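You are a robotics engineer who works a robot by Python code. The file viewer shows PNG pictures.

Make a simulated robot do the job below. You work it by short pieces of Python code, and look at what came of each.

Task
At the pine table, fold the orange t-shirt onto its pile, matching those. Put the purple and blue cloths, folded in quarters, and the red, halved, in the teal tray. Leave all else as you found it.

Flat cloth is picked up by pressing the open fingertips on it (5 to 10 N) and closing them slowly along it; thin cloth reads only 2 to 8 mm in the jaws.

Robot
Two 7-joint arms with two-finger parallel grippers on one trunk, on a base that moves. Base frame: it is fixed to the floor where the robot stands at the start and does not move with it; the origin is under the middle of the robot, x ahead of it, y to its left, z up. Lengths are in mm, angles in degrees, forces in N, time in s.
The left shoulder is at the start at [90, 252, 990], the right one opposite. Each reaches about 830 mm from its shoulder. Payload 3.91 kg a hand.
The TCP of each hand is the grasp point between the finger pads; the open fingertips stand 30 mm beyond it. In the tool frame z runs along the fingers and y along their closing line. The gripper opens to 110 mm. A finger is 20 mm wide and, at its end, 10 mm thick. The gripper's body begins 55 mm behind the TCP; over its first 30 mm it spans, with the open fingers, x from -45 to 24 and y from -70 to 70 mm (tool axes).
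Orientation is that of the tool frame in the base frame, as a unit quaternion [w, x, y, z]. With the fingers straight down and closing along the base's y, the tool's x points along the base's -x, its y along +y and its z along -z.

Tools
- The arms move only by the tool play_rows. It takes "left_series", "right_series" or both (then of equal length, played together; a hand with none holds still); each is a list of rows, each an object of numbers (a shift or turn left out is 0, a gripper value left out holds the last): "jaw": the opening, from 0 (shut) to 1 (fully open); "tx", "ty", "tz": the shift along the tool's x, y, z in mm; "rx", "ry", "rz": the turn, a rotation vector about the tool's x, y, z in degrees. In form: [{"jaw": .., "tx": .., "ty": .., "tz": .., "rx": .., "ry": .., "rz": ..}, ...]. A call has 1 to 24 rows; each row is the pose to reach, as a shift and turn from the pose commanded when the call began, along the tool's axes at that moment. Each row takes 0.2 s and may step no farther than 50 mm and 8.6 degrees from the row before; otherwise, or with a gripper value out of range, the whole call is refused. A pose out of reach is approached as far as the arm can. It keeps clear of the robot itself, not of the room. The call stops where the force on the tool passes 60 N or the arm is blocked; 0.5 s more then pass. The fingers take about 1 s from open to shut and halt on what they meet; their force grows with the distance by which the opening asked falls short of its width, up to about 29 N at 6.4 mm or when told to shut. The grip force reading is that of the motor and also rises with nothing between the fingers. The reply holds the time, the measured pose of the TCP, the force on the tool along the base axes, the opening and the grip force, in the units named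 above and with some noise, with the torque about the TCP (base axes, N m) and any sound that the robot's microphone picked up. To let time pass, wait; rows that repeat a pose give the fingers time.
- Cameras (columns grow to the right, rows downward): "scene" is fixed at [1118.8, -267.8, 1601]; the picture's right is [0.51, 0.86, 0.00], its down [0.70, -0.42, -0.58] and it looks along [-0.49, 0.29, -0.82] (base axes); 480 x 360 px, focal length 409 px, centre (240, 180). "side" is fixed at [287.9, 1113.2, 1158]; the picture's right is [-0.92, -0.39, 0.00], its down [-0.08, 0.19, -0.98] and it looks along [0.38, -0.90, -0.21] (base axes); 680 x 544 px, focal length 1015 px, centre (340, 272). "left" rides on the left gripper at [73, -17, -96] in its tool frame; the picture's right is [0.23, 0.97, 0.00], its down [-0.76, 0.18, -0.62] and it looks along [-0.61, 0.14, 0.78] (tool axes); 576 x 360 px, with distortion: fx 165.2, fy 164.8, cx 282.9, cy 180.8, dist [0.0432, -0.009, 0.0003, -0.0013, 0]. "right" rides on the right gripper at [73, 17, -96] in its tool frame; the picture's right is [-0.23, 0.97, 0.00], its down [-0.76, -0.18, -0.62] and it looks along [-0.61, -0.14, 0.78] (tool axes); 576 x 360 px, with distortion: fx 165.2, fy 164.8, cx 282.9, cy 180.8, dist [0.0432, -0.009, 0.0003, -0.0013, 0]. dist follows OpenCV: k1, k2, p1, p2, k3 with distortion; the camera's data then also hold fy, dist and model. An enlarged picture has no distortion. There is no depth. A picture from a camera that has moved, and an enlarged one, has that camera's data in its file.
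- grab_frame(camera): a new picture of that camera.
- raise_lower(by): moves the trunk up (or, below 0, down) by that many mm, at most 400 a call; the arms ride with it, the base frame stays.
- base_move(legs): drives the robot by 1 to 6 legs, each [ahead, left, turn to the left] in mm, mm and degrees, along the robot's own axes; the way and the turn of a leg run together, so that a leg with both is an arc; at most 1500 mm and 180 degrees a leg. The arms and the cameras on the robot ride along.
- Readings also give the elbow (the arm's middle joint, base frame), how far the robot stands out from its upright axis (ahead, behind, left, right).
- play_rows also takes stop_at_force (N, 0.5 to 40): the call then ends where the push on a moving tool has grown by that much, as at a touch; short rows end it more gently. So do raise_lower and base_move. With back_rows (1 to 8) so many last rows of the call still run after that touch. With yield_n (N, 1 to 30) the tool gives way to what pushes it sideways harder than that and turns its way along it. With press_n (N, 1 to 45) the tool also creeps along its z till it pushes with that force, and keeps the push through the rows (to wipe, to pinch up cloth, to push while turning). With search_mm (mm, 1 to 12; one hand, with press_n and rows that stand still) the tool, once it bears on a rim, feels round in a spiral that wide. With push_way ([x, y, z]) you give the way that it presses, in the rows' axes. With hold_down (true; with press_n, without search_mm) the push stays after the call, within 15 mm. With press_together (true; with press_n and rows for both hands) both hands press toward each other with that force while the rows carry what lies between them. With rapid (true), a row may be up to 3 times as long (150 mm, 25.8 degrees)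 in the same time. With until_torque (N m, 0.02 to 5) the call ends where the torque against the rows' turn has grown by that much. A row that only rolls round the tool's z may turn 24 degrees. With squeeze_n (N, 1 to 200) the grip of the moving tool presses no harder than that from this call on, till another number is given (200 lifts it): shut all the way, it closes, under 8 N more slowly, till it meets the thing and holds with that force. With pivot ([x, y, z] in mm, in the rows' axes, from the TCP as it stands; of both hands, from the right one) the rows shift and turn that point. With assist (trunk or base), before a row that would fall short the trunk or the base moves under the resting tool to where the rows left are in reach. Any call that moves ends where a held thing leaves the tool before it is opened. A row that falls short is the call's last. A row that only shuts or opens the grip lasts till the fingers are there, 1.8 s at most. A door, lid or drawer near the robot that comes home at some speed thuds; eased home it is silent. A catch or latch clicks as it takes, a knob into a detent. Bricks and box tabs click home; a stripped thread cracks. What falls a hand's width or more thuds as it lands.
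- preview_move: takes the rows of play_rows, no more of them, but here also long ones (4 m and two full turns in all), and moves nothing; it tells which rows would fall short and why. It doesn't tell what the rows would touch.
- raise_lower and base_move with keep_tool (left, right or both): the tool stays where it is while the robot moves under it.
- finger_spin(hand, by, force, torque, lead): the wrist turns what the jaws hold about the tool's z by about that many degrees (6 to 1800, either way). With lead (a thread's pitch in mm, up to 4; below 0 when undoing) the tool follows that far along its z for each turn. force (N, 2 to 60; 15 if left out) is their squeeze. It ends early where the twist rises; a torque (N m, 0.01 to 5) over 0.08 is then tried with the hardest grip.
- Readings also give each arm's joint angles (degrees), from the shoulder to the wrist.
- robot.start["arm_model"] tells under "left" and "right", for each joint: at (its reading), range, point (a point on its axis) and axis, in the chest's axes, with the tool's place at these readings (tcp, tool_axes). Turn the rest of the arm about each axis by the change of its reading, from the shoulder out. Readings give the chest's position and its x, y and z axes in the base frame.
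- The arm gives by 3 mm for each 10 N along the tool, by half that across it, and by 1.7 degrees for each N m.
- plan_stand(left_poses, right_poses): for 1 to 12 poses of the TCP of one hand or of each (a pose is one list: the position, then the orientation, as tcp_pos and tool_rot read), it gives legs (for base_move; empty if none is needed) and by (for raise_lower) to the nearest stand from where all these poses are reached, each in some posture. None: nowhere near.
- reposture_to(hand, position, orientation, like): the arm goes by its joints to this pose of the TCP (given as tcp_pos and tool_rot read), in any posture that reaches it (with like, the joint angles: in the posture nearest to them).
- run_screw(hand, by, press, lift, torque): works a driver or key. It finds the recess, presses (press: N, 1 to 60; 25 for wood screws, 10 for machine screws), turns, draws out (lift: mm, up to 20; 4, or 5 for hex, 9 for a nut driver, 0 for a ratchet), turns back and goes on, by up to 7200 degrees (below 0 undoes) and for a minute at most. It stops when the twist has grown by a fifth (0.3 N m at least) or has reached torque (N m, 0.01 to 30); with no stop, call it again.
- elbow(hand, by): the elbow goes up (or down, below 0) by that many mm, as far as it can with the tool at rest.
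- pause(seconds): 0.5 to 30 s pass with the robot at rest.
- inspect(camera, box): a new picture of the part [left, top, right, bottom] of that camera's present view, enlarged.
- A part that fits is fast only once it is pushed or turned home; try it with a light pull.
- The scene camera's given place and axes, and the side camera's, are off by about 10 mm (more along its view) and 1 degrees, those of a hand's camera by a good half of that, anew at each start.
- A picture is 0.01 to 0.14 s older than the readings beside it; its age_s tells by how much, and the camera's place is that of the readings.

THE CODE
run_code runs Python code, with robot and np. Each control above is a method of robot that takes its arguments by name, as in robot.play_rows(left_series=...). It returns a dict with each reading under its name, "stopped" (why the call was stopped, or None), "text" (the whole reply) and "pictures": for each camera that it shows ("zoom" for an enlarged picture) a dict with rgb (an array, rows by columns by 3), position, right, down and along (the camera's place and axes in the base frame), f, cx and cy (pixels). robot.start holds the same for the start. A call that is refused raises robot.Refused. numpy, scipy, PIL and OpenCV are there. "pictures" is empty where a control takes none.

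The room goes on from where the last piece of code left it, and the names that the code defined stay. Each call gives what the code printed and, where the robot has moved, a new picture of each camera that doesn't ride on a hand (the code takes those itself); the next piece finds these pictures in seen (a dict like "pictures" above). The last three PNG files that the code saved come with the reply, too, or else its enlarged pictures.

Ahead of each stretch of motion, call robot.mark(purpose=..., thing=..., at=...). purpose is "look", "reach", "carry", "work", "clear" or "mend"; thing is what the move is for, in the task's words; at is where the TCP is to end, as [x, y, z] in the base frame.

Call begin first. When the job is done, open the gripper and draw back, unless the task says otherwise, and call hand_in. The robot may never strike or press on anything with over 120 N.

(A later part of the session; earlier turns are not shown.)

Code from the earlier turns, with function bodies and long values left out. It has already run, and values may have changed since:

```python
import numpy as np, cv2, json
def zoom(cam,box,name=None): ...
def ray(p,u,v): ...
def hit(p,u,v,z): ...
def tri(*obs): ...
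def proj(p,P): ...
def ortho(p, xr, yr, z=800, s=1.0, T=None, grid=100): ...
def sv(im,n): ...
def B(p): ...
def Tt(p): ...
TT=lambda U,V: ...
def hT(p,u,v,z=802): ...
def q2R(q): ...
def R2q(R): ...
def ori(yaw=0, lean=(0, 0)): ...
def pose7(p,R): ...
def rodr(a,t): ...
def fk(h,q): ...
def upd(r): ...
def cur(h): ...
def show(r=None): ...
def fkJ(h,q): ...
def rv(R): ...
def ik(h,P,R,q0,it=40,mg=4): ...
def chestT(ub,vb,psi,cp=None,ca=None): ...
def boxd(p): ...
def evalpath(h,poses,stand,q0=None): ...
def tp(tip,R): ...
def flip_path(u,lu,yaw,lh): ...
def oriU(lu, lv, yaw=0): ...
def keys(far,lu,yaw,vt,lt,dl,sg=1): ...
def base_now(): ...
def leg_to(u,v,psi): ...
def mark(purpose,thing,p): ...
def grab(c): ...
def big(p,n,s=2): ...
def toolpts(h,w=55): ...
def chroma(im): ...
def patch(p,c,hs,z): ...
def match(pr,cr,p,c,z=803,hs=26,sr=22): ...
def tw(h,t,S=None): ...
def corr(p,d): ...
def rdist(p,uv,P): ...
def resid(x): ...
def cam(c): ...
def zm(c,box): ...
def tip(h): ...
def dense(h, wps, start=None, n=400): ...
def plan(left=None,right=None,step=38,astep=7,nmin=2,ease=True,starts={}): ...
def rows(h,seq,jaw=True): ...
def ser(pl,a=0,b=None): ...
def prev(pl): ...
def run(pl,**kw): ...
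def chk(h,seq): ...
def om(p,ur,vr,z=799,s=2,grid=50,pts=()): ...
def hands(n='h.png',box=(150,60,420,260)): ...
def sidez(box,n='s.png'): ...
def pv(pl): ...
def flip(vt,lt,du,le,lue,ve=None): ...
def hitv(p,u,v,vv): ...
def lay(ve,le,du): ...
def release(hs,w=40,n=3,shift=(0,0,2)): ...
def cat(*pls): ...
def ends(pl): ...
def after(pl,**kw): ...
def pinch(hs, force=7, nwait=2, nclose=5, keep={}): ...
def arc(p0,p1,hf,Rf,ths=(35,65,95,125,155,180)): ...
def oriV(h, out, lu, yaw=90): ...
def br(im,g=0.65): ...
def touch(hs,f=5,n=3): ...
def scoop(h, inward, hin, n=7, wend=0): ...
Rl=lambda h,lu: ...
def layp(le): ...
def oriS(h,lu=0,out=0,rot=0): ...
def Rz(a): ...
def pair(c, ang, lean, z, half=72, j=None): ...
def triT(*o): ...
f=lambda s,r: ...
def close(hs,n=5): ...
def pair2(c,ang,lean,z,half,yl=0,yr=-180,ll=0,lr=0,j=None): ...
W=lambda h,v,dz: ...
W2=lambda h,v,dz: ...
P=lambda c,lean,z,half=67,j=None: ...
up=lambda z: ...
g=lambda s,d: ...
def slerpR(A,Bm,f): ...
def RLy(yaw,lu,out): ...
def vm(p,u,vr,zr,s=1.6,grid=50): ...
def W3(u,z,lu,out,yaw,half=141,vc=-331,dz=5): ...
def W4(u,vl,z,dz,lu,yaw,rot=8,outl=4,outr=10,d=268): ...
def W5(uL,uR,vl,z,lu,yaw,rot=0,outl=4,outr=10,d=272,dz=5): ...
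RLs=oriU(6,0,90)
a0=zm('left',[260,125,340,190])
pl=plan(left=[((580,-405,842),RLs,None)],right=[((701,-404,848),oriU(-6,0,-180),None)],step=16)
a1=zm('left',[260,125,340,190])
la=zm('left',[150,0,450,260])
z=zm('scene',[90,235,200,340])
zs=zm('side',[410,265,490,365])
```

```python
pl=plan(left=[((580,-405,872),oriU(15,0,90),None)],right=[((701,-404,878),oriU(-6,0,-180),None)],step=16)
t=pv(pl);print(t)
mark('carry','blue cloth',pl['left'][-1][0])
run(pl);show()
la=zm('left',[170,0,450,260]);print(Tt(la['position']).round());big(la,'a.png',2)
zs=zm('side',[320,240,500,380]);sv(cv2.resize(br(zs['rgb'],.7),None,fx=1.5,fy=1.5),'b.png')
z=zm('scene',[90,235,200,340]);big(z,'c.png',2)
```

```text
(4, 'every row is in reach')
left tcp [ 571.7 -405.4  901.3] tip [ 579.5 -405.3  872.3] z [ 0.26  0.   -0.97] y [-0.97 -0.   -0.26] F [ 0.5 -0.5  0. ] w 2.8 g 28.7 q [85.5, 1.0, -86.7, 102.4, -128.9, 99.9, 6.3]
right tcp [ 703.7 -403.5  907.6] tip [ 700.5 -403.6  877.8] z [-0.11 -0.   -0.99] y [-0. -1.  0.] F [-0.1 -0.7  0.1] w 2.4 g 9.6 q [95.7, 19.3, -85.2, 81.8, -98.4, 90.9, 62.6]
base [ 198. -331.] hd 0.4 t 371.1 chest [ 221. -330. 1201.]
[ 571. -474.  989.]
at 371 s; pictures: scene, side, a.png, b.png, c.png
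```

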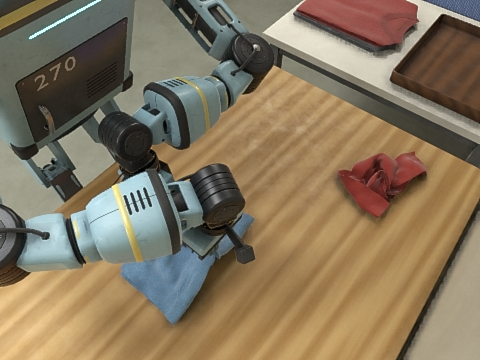

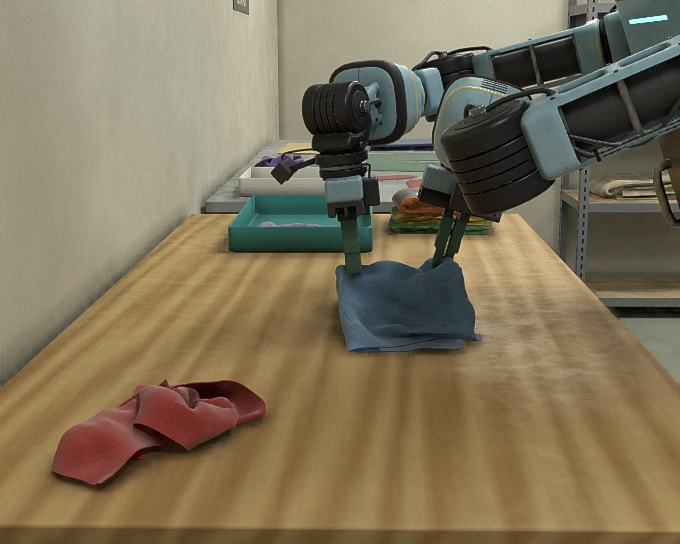

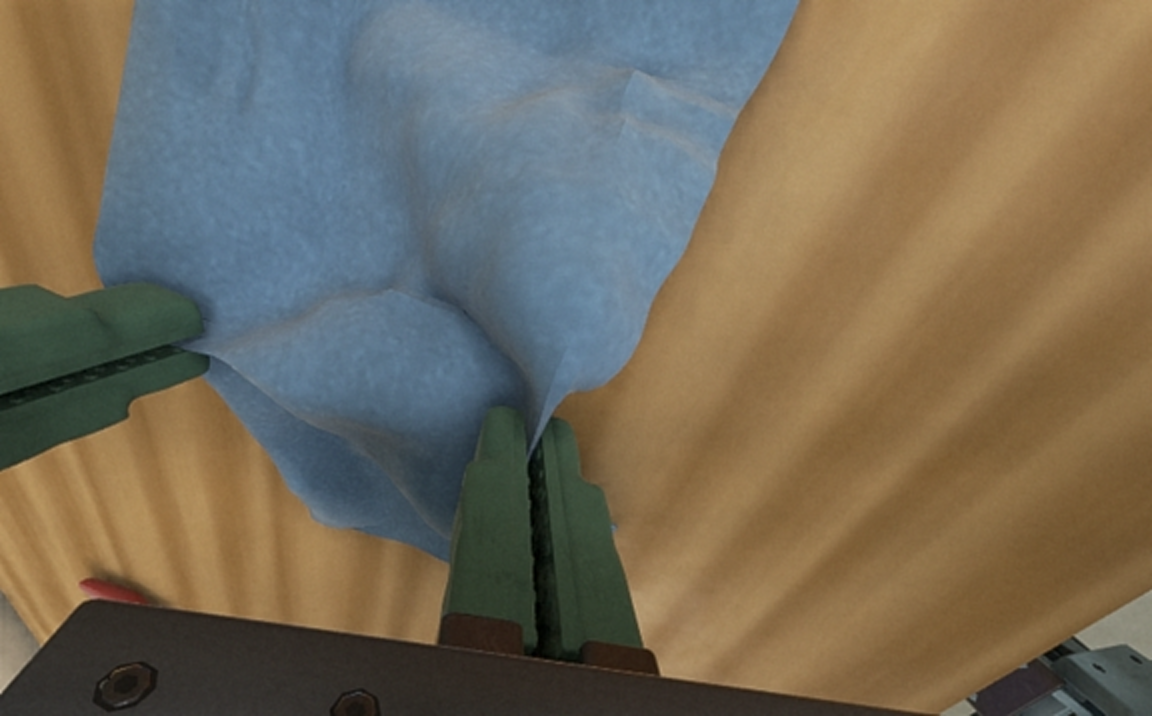

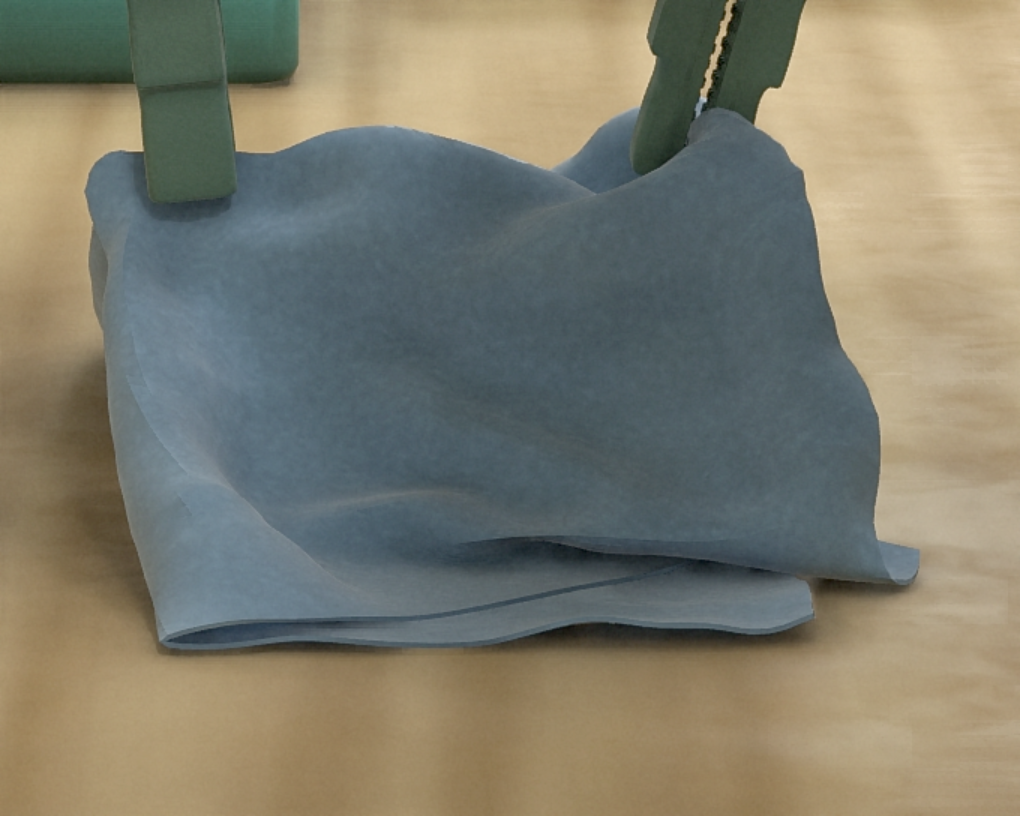

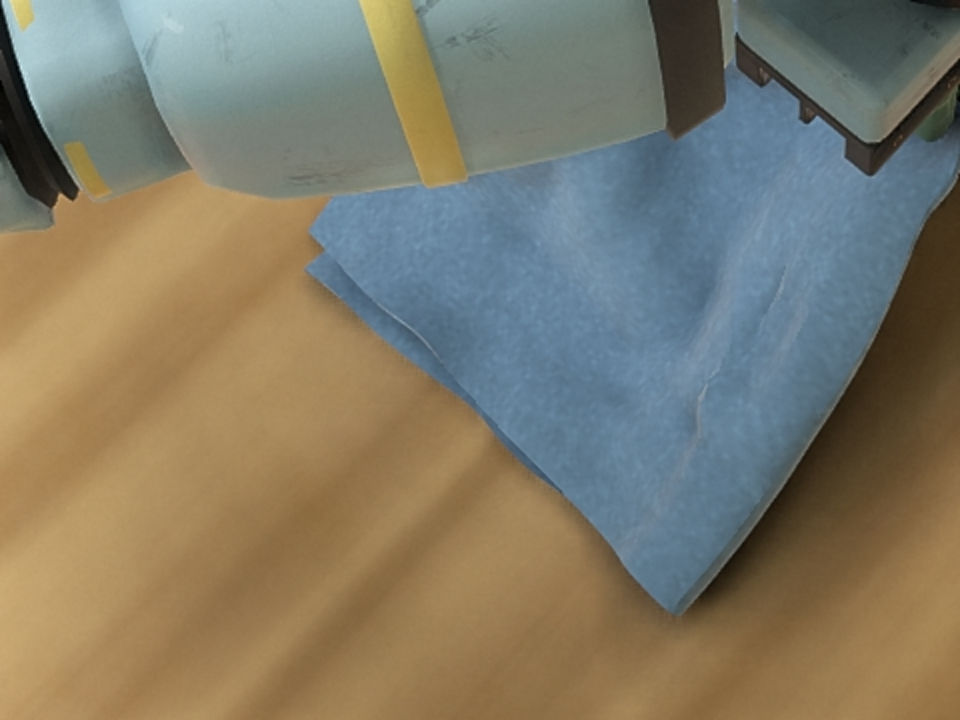

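```python
pl=plan(left=[((580,-405,930),oriU(12,0,90),None),((580,-405,992),oriU(10,0,90),None)],right=[((702,-404,936),oriU(-6,0,-180),None),((703,-404,998),oriU(-6,0,-180),None)],step=22)
t=pv(pl);print(t)
if 'every row' in t[1]:
    mark('carry','blue cloth',pl['left'][-1][0])
    run(pl);show()
    a,b=hands('a.png',box=(130,20,450,280))
    zs=zm('side',[300,150,520,370]);sv(cv2.resize(br(zs['rgb'],.7),None,fx=1.5,fy=1.5),'b.png')
    z=zm('scene',[100,190,260,320]);big(z,'c.png',2)
```

```text
(7, 'every row is in reach')
left tcp [ 574.9 -405.1 1021.4] tip [ 580.1 -405.   991.9] z [ 0.17  0.   -0.98] y [-0.98 -0.   -0.17] F [ 0.3 -0.6 -0.2] w 2.8 g 28.6 q [106.5, 0.8, -83.9, 102.6, -102.4, 98.7, 9.9]
right tcp [ 706.2 -403.5 1028.1] tip [ 703.  -403.6  998.3] z [-0.11 -0.   -0.99] y [-0. -1.  0.] F [-0.1 -0.4  0.3] w 2.4 g 9.5 q [105.9, 19.5, -79.2, 83.8, -89.9, 101.6, 64.9]
base [ 198. -331.] hd 0.4 t 372.8 chest [ 221. -330. 1200.]
at 374 s; pictures: scene, side, a.png, b.png, c.png
```

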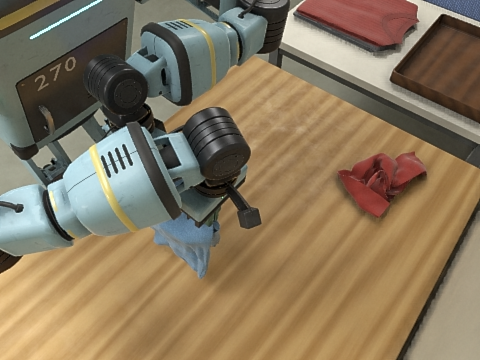

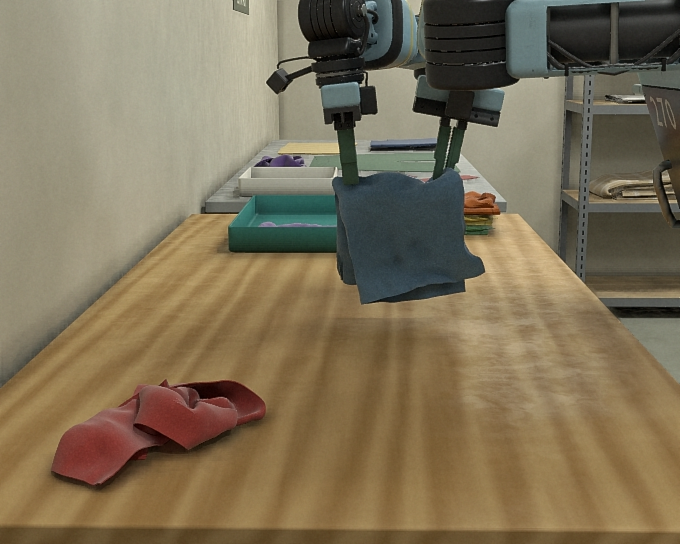

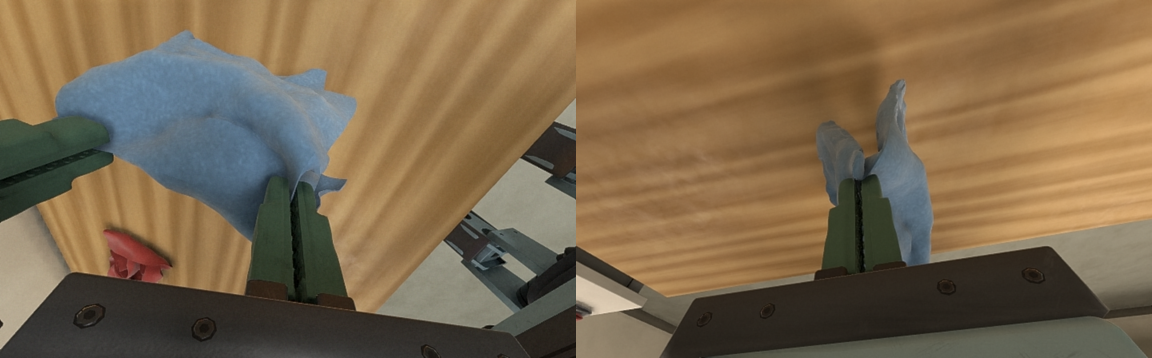

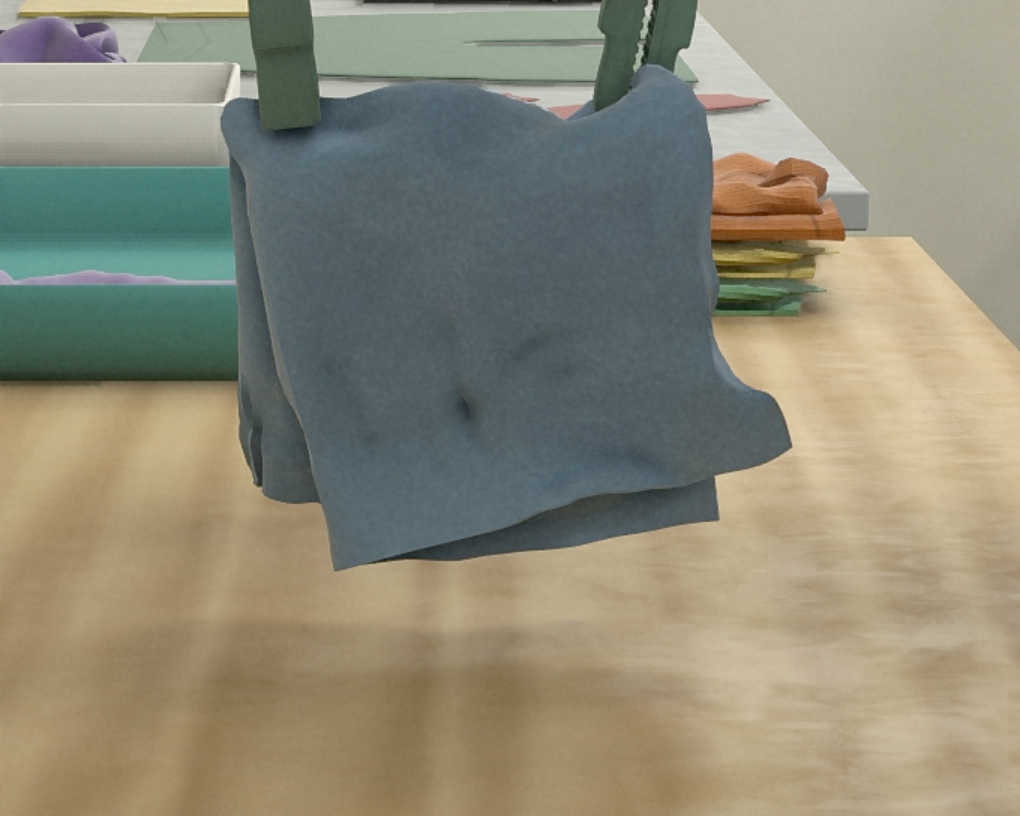

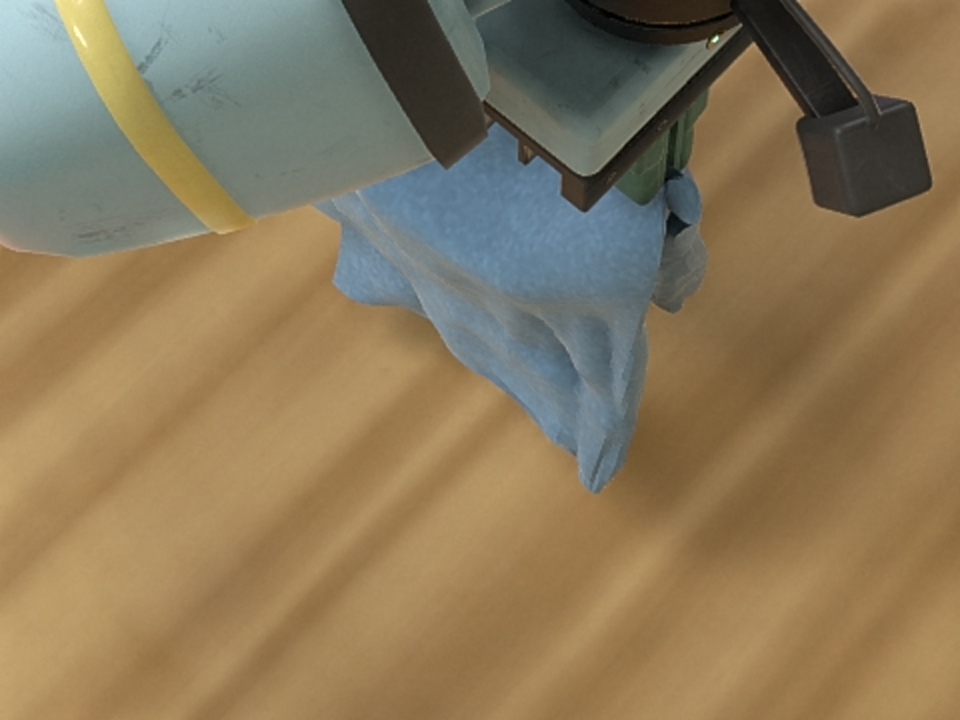

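```python
def PB(c,ang,lean,z,half=61.5,ll=-10,lr=7,j=None): return pair2(c,ang,lean,z,half,yl=-90,yr=0,ll=ll,lr=lr,j=j)
w=PB((641.5,-404),180,0,992);print(w[0][0],w[1][0],np.abs(w[0][1]-cur('left')[1]).max(),np.abs(w[1][1]-cur('right')[1]).max())
du,dv=295-198,-1060+331
ws=[PB((690,-430),152,-4,1025),PB((750,-462),120,-10,1052),PB((905-du,-1222-dv),90,-15,1065)]
pl=plan(left=[w[0] for w in ws],right=[w[1] for w in ws],step=30,astep=7)
print(pv(pl))
ws2=[PB((908-du,-1222-dv),90,-15,985),PB((870-du,-1222-dv),90,-15,930),PB((800-du,-1222-dv),90,-15,865),PB((730-du,-1222-dv),90,-15,822)]
p2=after(pl,left=[w[0] for w in ws2],right=[w[1] for w in ws2])
print(pv(p2))
```

```text
[ 580. -404.  992.] [ 703. -404.  997.] 0.004087036595550239 0.01536152174950449
(15, 'every row is in reach')
(25, 'every row is in reach')
at 375 s; pictures: scene, side
```

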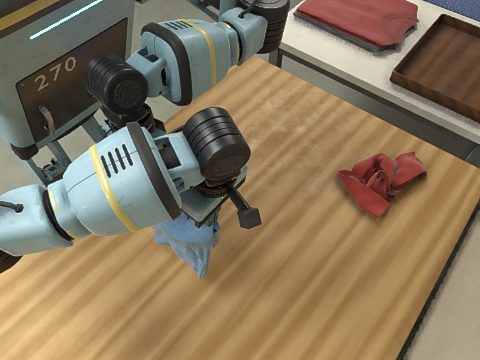

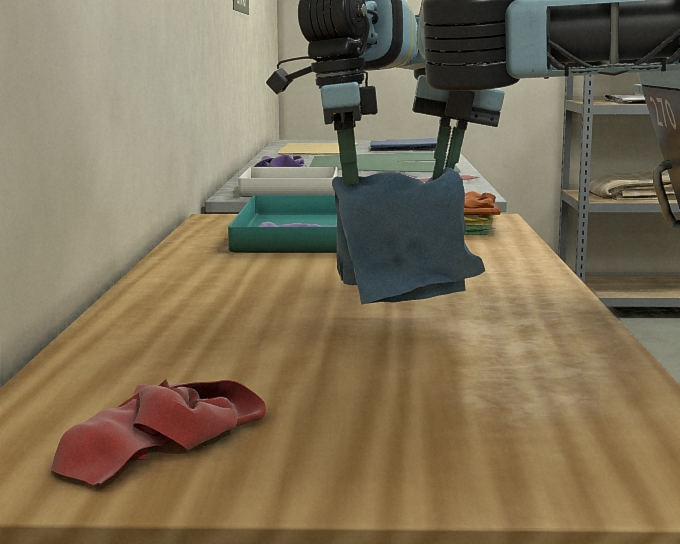

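```python
mark('carry','blue cloth',np.array([897,-1283,1099.]))
ok=run(pl);show()
if ok:
    lg=leg_to(295,-1060,0);print(lg)
    r=upd(robot.base_move(legs=[lg]));show(r)
    a=cam('left');b=cam('right');sv(cv2.resize(np.vstack([a['rgb'],b['rgb']]),None,fx=1.6,fy=1.6),'a.png')
    zs=zm('side',[190,60,430,270]);sv(cv2.resize(br(zs['rgb'],.8),None,fx=1.5,fy=1.5),'b.png')
```

```text
left tcp [ 800.2 -426.9 1092.9] tip [ 807.9 -432.1 1064.4] z [ 0.26 -0.17 -0.95] y [ 0.05  0.98 -0.17] F [-0.2 -0.7  0.3] w 2.6 g 29.3 q [115.1, -8.8, -81.7, 48.5, -98.5, 82.1, -124.5]
right tcp [ 800.2 -559.9 1097.4] tip [ 807.8 -556.1 1068.7] z [ 0.26  0.13 -0.96] y [-0.97  0.   -0.26] F [-0.6 -0.1  0.1] w 2.4 g 9.5 q [108.4, 39.4, -72.5, 83.8, -98.3, 90.2, 132.5]
base [ 198. -331.] hd 0.4 t 378.8 chest [ 221. -329. 1202.]
[94.1, -729.4, -0.4]
left tcp [  894.8 -1167.4  1093.1] tip [  902.6 -1172.7  1064.6] z [ 0.26 -0.18 -0.95] y [ 0.06  0.98 -0.17] F [ 0.1 -0.8  0.4] w 2.6 g 29.2 q [115.1, -8.7, -81.7, 48.6, -98.5, 82.1, -124.4]
right tcp [  893.7 -1300.6  1097. ] tip [  901.4 -1296.8  1068.3] z [ 0.26  0.12 -0.96] y [-0.97  0.01 -0.26] F [-0.7 -0.1 -0.3] w 2.4 g 9.1 q [108.4, 39.3, -72.6, 83.7, -98.3, 90.3, 132.4]
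base [  284. -1066.] hd 0.1 t 385.9 chest [  316. -1066.  1202.]
at 386 s; pictures: scene, side, a.png, b.png
```

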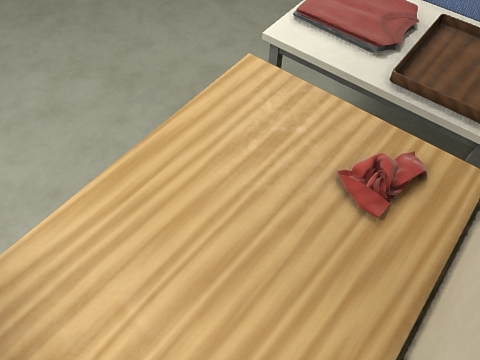

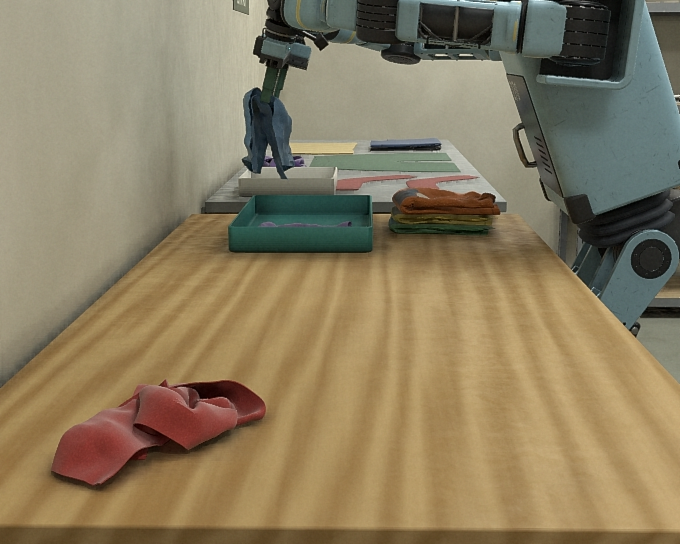

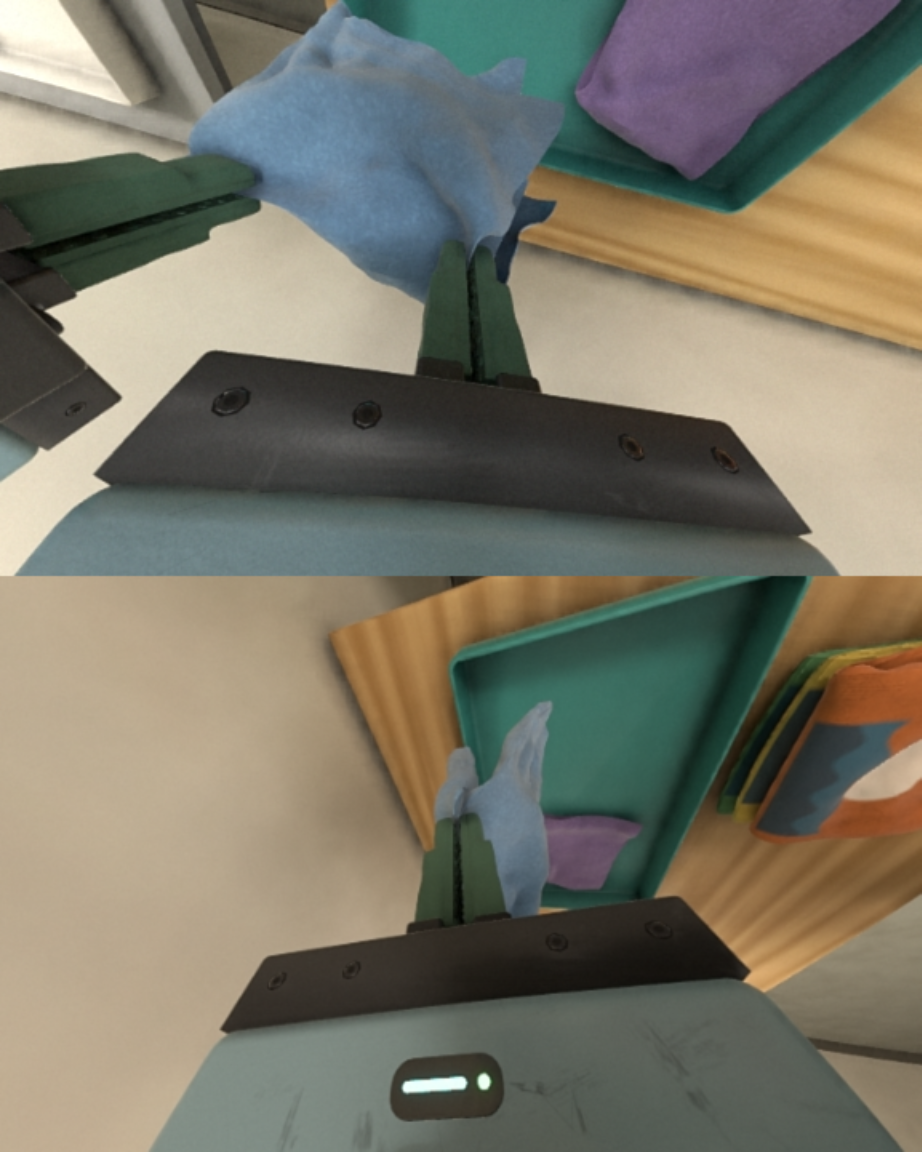

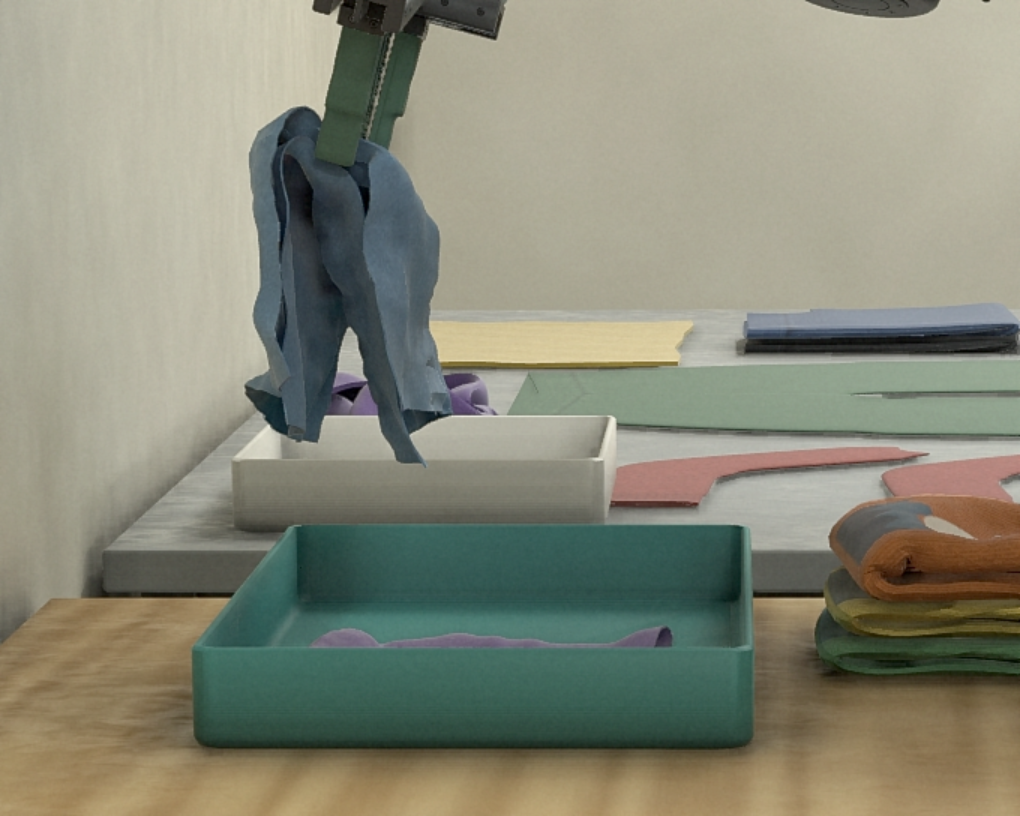

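```python
a=cam('left');b=cam('right')
sv(np.hstack([om(b,(640,1000),(-1380,-880),z=853,s=1.8),om(a,(640,1000),(-1380,-880),z=849,s=1.8)]),'a.png')
zs=zm('side',[225,80,325,200]);sv(cv2.resize(br(zs['rgb'],.7),None,fx=1.5,fy=1.5),'b.png')
a1,b1=hands('c.png',box=(170,0,400,220))
```

```text
at 386 s; pictures: a.png, b.png, c.png
```

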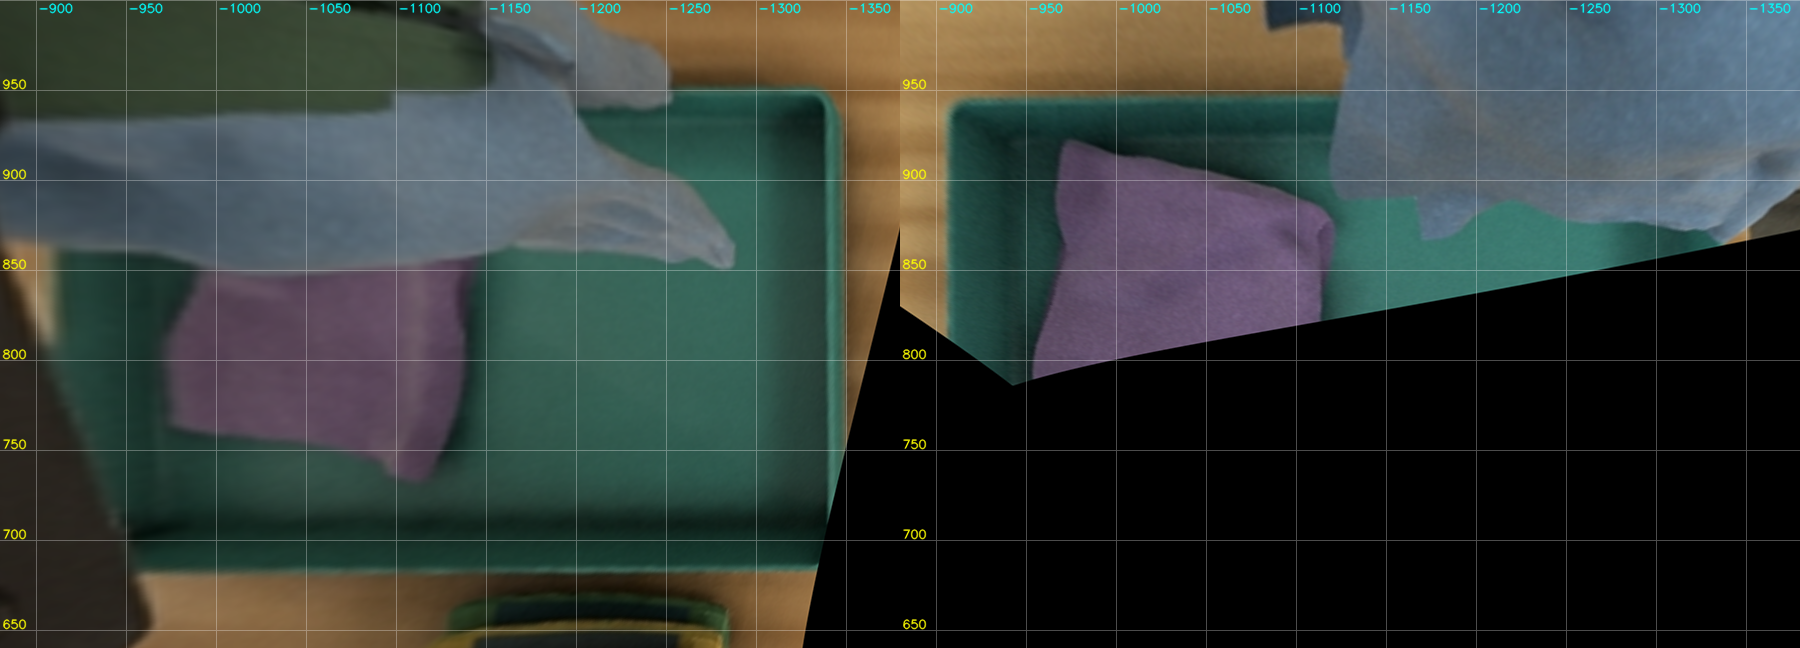

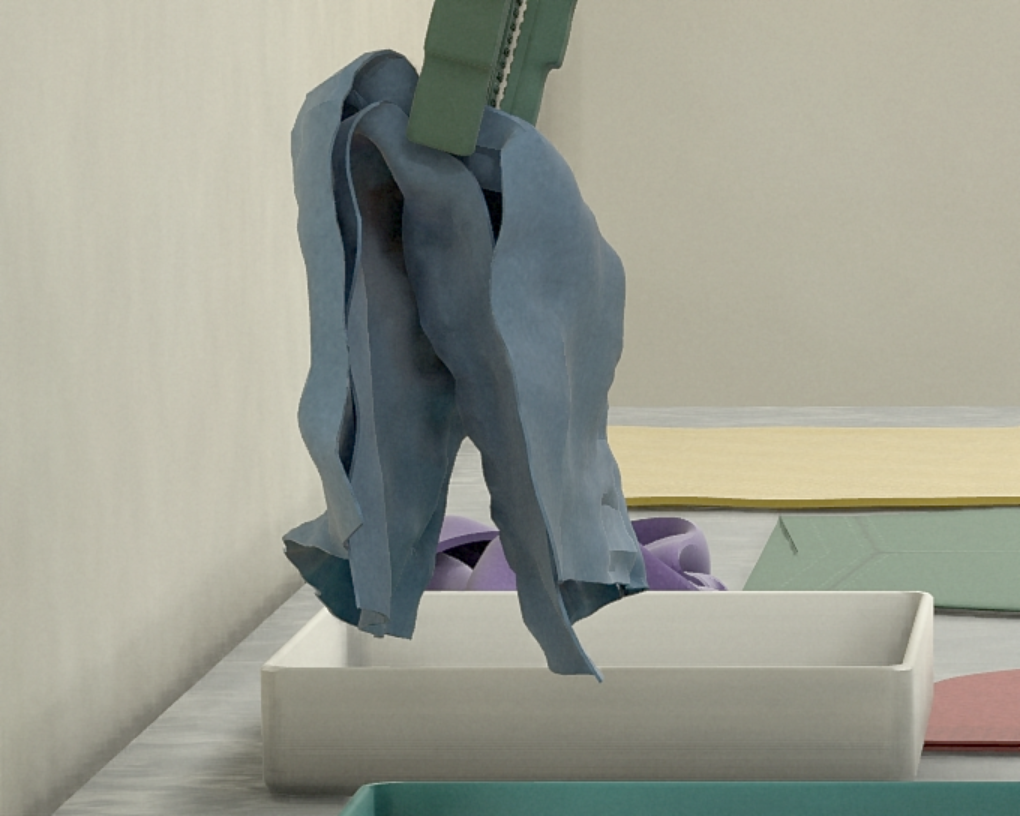

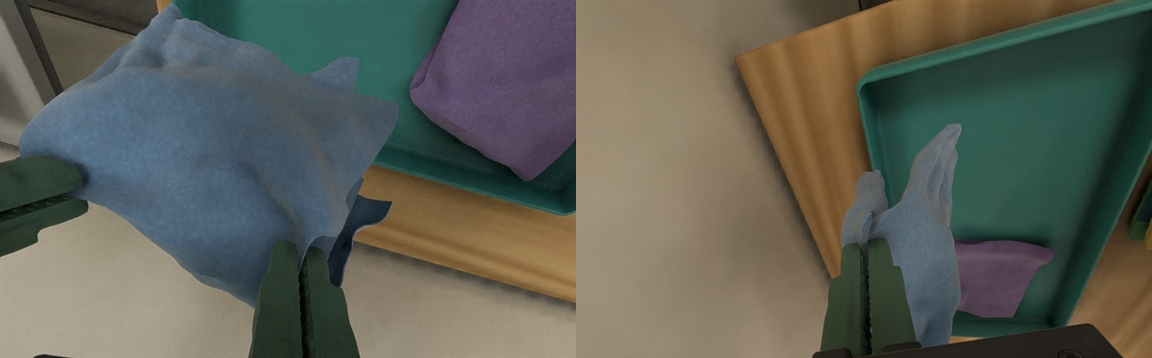

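```python
vc=-1231
ws=[PB((884,vc),90,-16,1035),PB((882,vc),90,-18,1005),PB((908,vc),90,-22,994),PB((934,vc),90,-25,988),PB((926,vc),90,-25,973)]
pl=plan(left=[w[0] for w in ws],right=[w[1] for w in ws],step=14)
t=pv(pl);print(t)
if 'every row' in t[1]:
    mark('carry','blue cloth',pl['right'][-1][0])
    run(pl);show()
    zs=zm('side',[205,110,335,260]);sv(cv2.resize(br(zs['rgb'],.7),None,fx=1.5,fy=1.5),'b.png')
    a1,b1=hands('c.png',box=(150,0,430,220))
```

```text
(11, 'every row is in reach')
left tcp [  914.  -1163.5   999.5] tip [  926.5 -1168.7   972.7] z [ 0.42 -0.17 -0.89] y [ 0.07  0.98 -0.16] F [ 0.1 -0.8  0. ] w 2.6 g 29.2 q [107.1, -5.4, -89.8, 56.2, -110.5, 68.3, -117.0]
right tcp [  913.3 -1295.9  1005.5] tip [  925.9 -1292.4   978.5] z [ 0.42  0.12 -0.9 ] y [-0.91 -0.   -0.42] F [-0.9  0.1  0.1] w 2.4 g 9.7 q [98.1, 41.5, -75.1, 88.9, -112.3, 74.2, 135.3]
base [  284. -1066.] hd 0.1 t 389.1 chest [  316. -1065.  1202.]
at 390 s; pictures: scene, side, b.png, c.png
```

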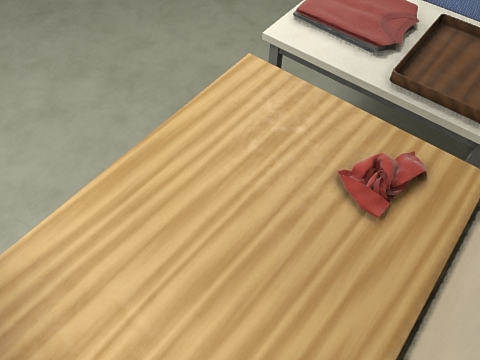

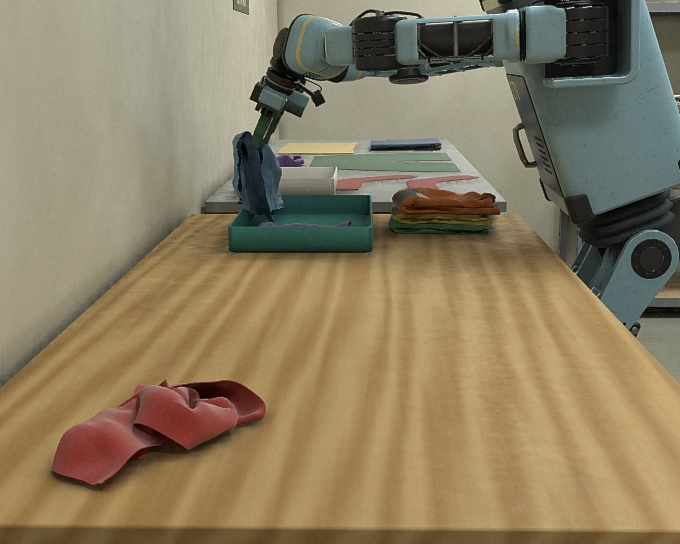

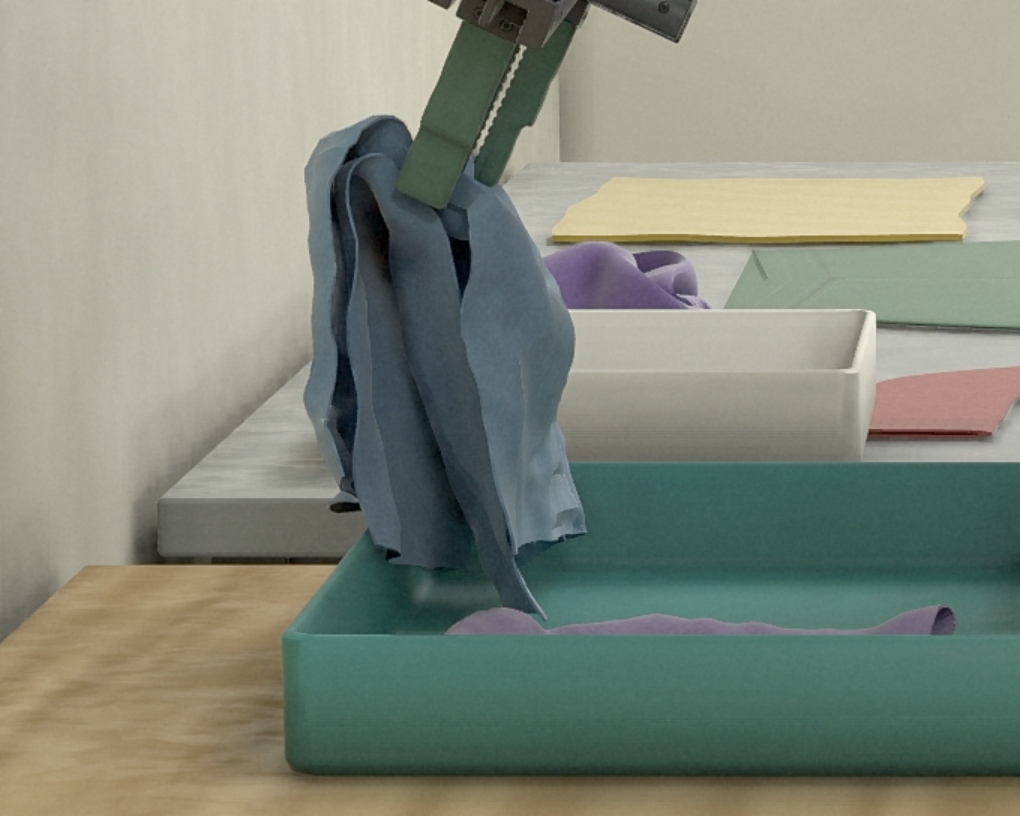

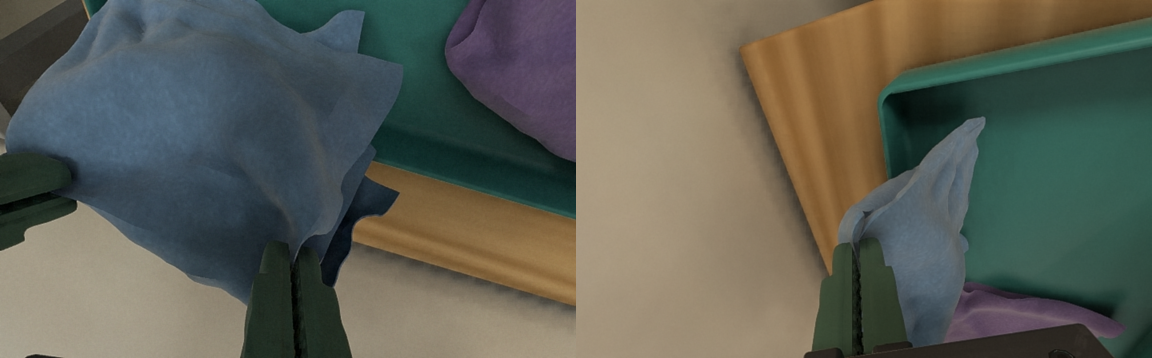

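```python
ws=[PB((930,vc),90,-25,946),PB((888,vc),90,-22,934),PB((825,vc),90,-16,897),PB((765,vc),90,-10,857),PB((722,vc),90,-6,830)]
pl=plan(left=[w[0] for w in ws],right=[w[1] for w in ws],step=20)
t=pv(pl);print(t)
if 'every row' in t[1]:
    mark('carry','blue cloth',pl['right'][-1][0])
    run(pl);show()
    zs=zm('side',[225,150,395,260]);sv(cv2.resize(br(zs['rgb'],.7),None,fx=1.5,fy=1.5),'b.png')
    a=cam('left');b=cam('right');sv(cv2.resize(np.vstack([a['rgb'],b['rgb']]),None,fx=1.6,fy=1.6),'a.png')
```

```text
(14, 'every row is in reach')
left tcp [  717.8 -1164.5   860. ] tip [  720.9 -1169.8   830.6] z [ 0.1  -0.18 -0.98] y [ 0.02  0.98 -0.17] F [ 0.7 -0.7  0.5] w 2.6 g 28.5 q [93.7, 2.3, -96.9, 87.1, -111.9, 71.6, -92.4]
right tcp [  718.9 -1295.4   864.8] tip [  721.9 -1291.7   835.2] z [ 0.1   0.13 -0.99] y [-0.99 -0.   -0.1 ] F [-0.5  0.1  0.6] w 2.4 g 9.8 q [82.3, 54.6, -82.1, 115.7, -112.5, 74.5, 151.0]
base [  284. -1066.] hd 0.1 t 392.7 chest [  316. -1065.  1202.]
at 393 s; pictures: scene, side, b.png, a.png
```

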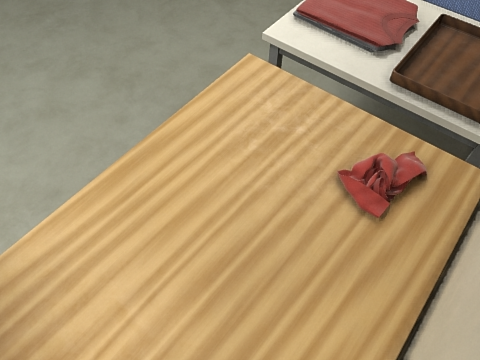

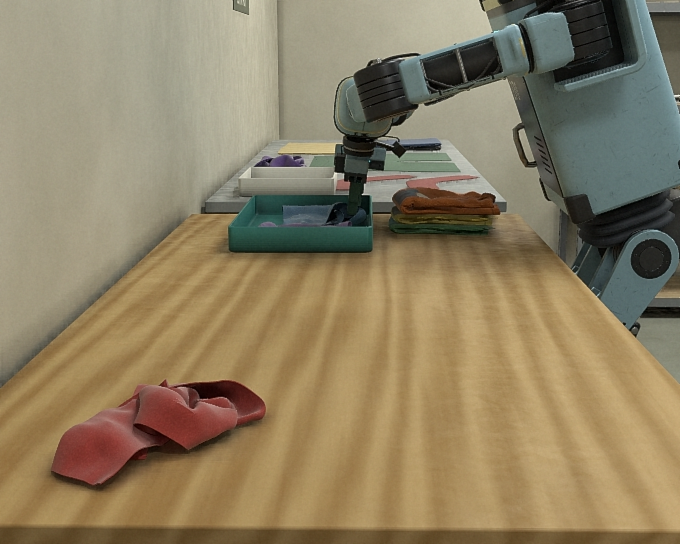

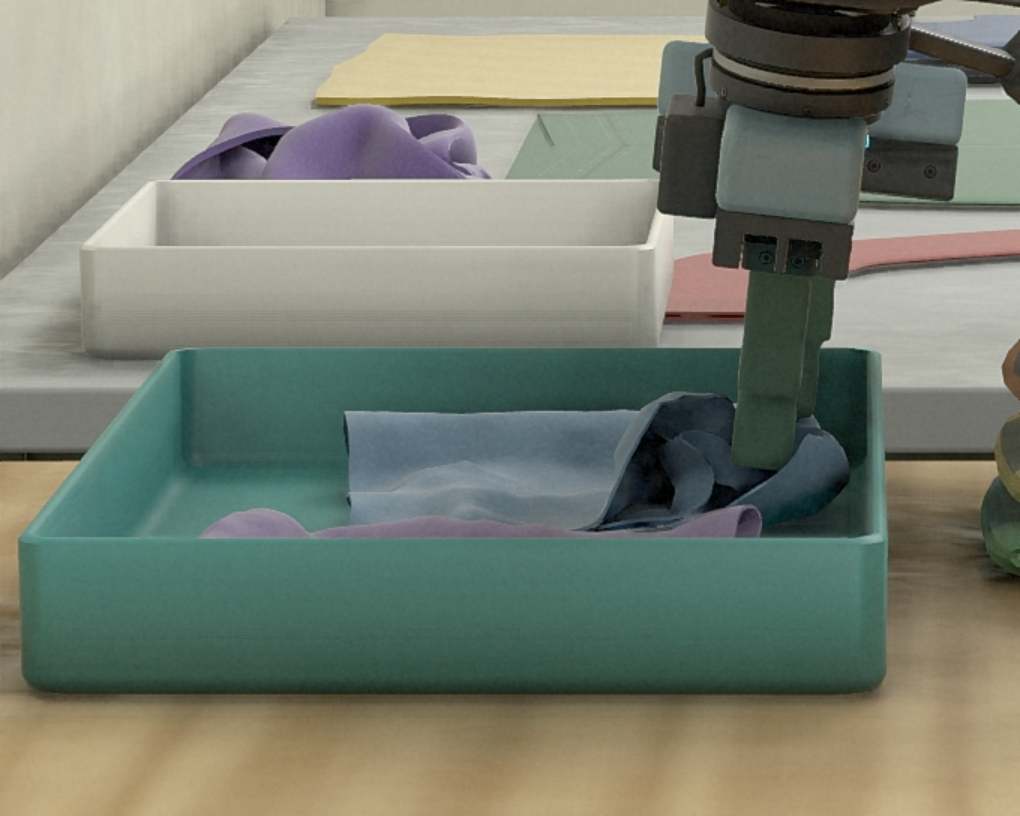

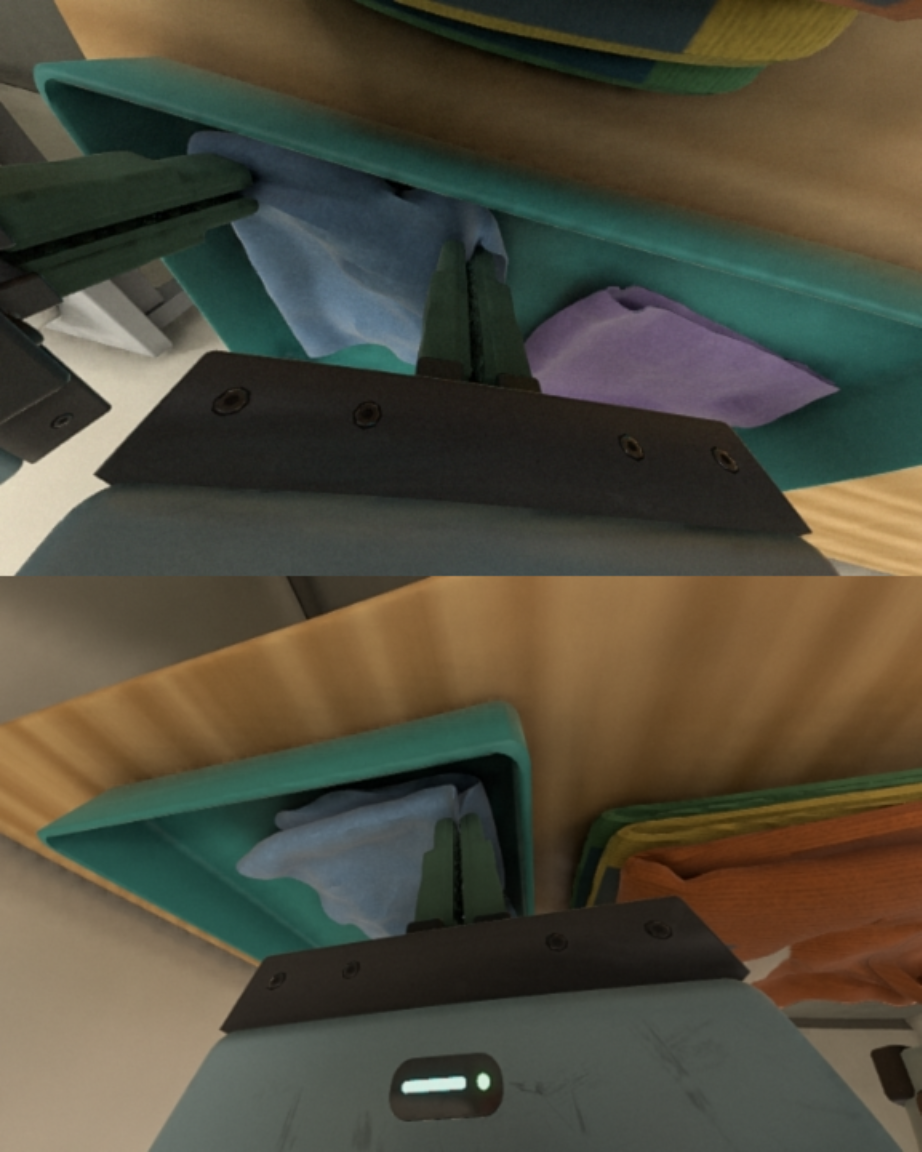

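```python
b=zm('right',[120,90,360,250]);sv(cv2.resize(br(b['rgb'],.55),None,fx=2,fy=2),'a.png')
a=zm('left',[110,60,360,250]);sv(cv2.resize(br(a['rgb'],.55),None,fx=2,fy=2),'b.png')
zs=zm('side',[275,195,375,240]);sv(cv2.resize(br(zs['rgb'],.55),None,fx=1.6,fy=1.6),'c.png')
b0=cam('right');a0=cam('left')
for nm,px,zz in(('top',(240/1.6,(865-576)/1.6),835),('top',(240/1.6,(865-576)/1.6),828),('bot',(277/1.6,(815-576)/1.6),818),('bot',(277/1.6,(815-576)/1.6),812)):
    print(nm,hT(b0,*px,zz))
print(triT((b0,240/1.6,(865-576)/1.6),(a0,312/1.6,356/1.6)))
```

```text
top [  875. -1289.   835.]
top [  885. -1283.   828.]
bot [  837. -1311.   818.]
bot [  843. -1308.   812.]
(array([  888., -1281.,   825.]), [1.3, 1.3])
at 393 s; pictures: a.png, b.png, c.png
```

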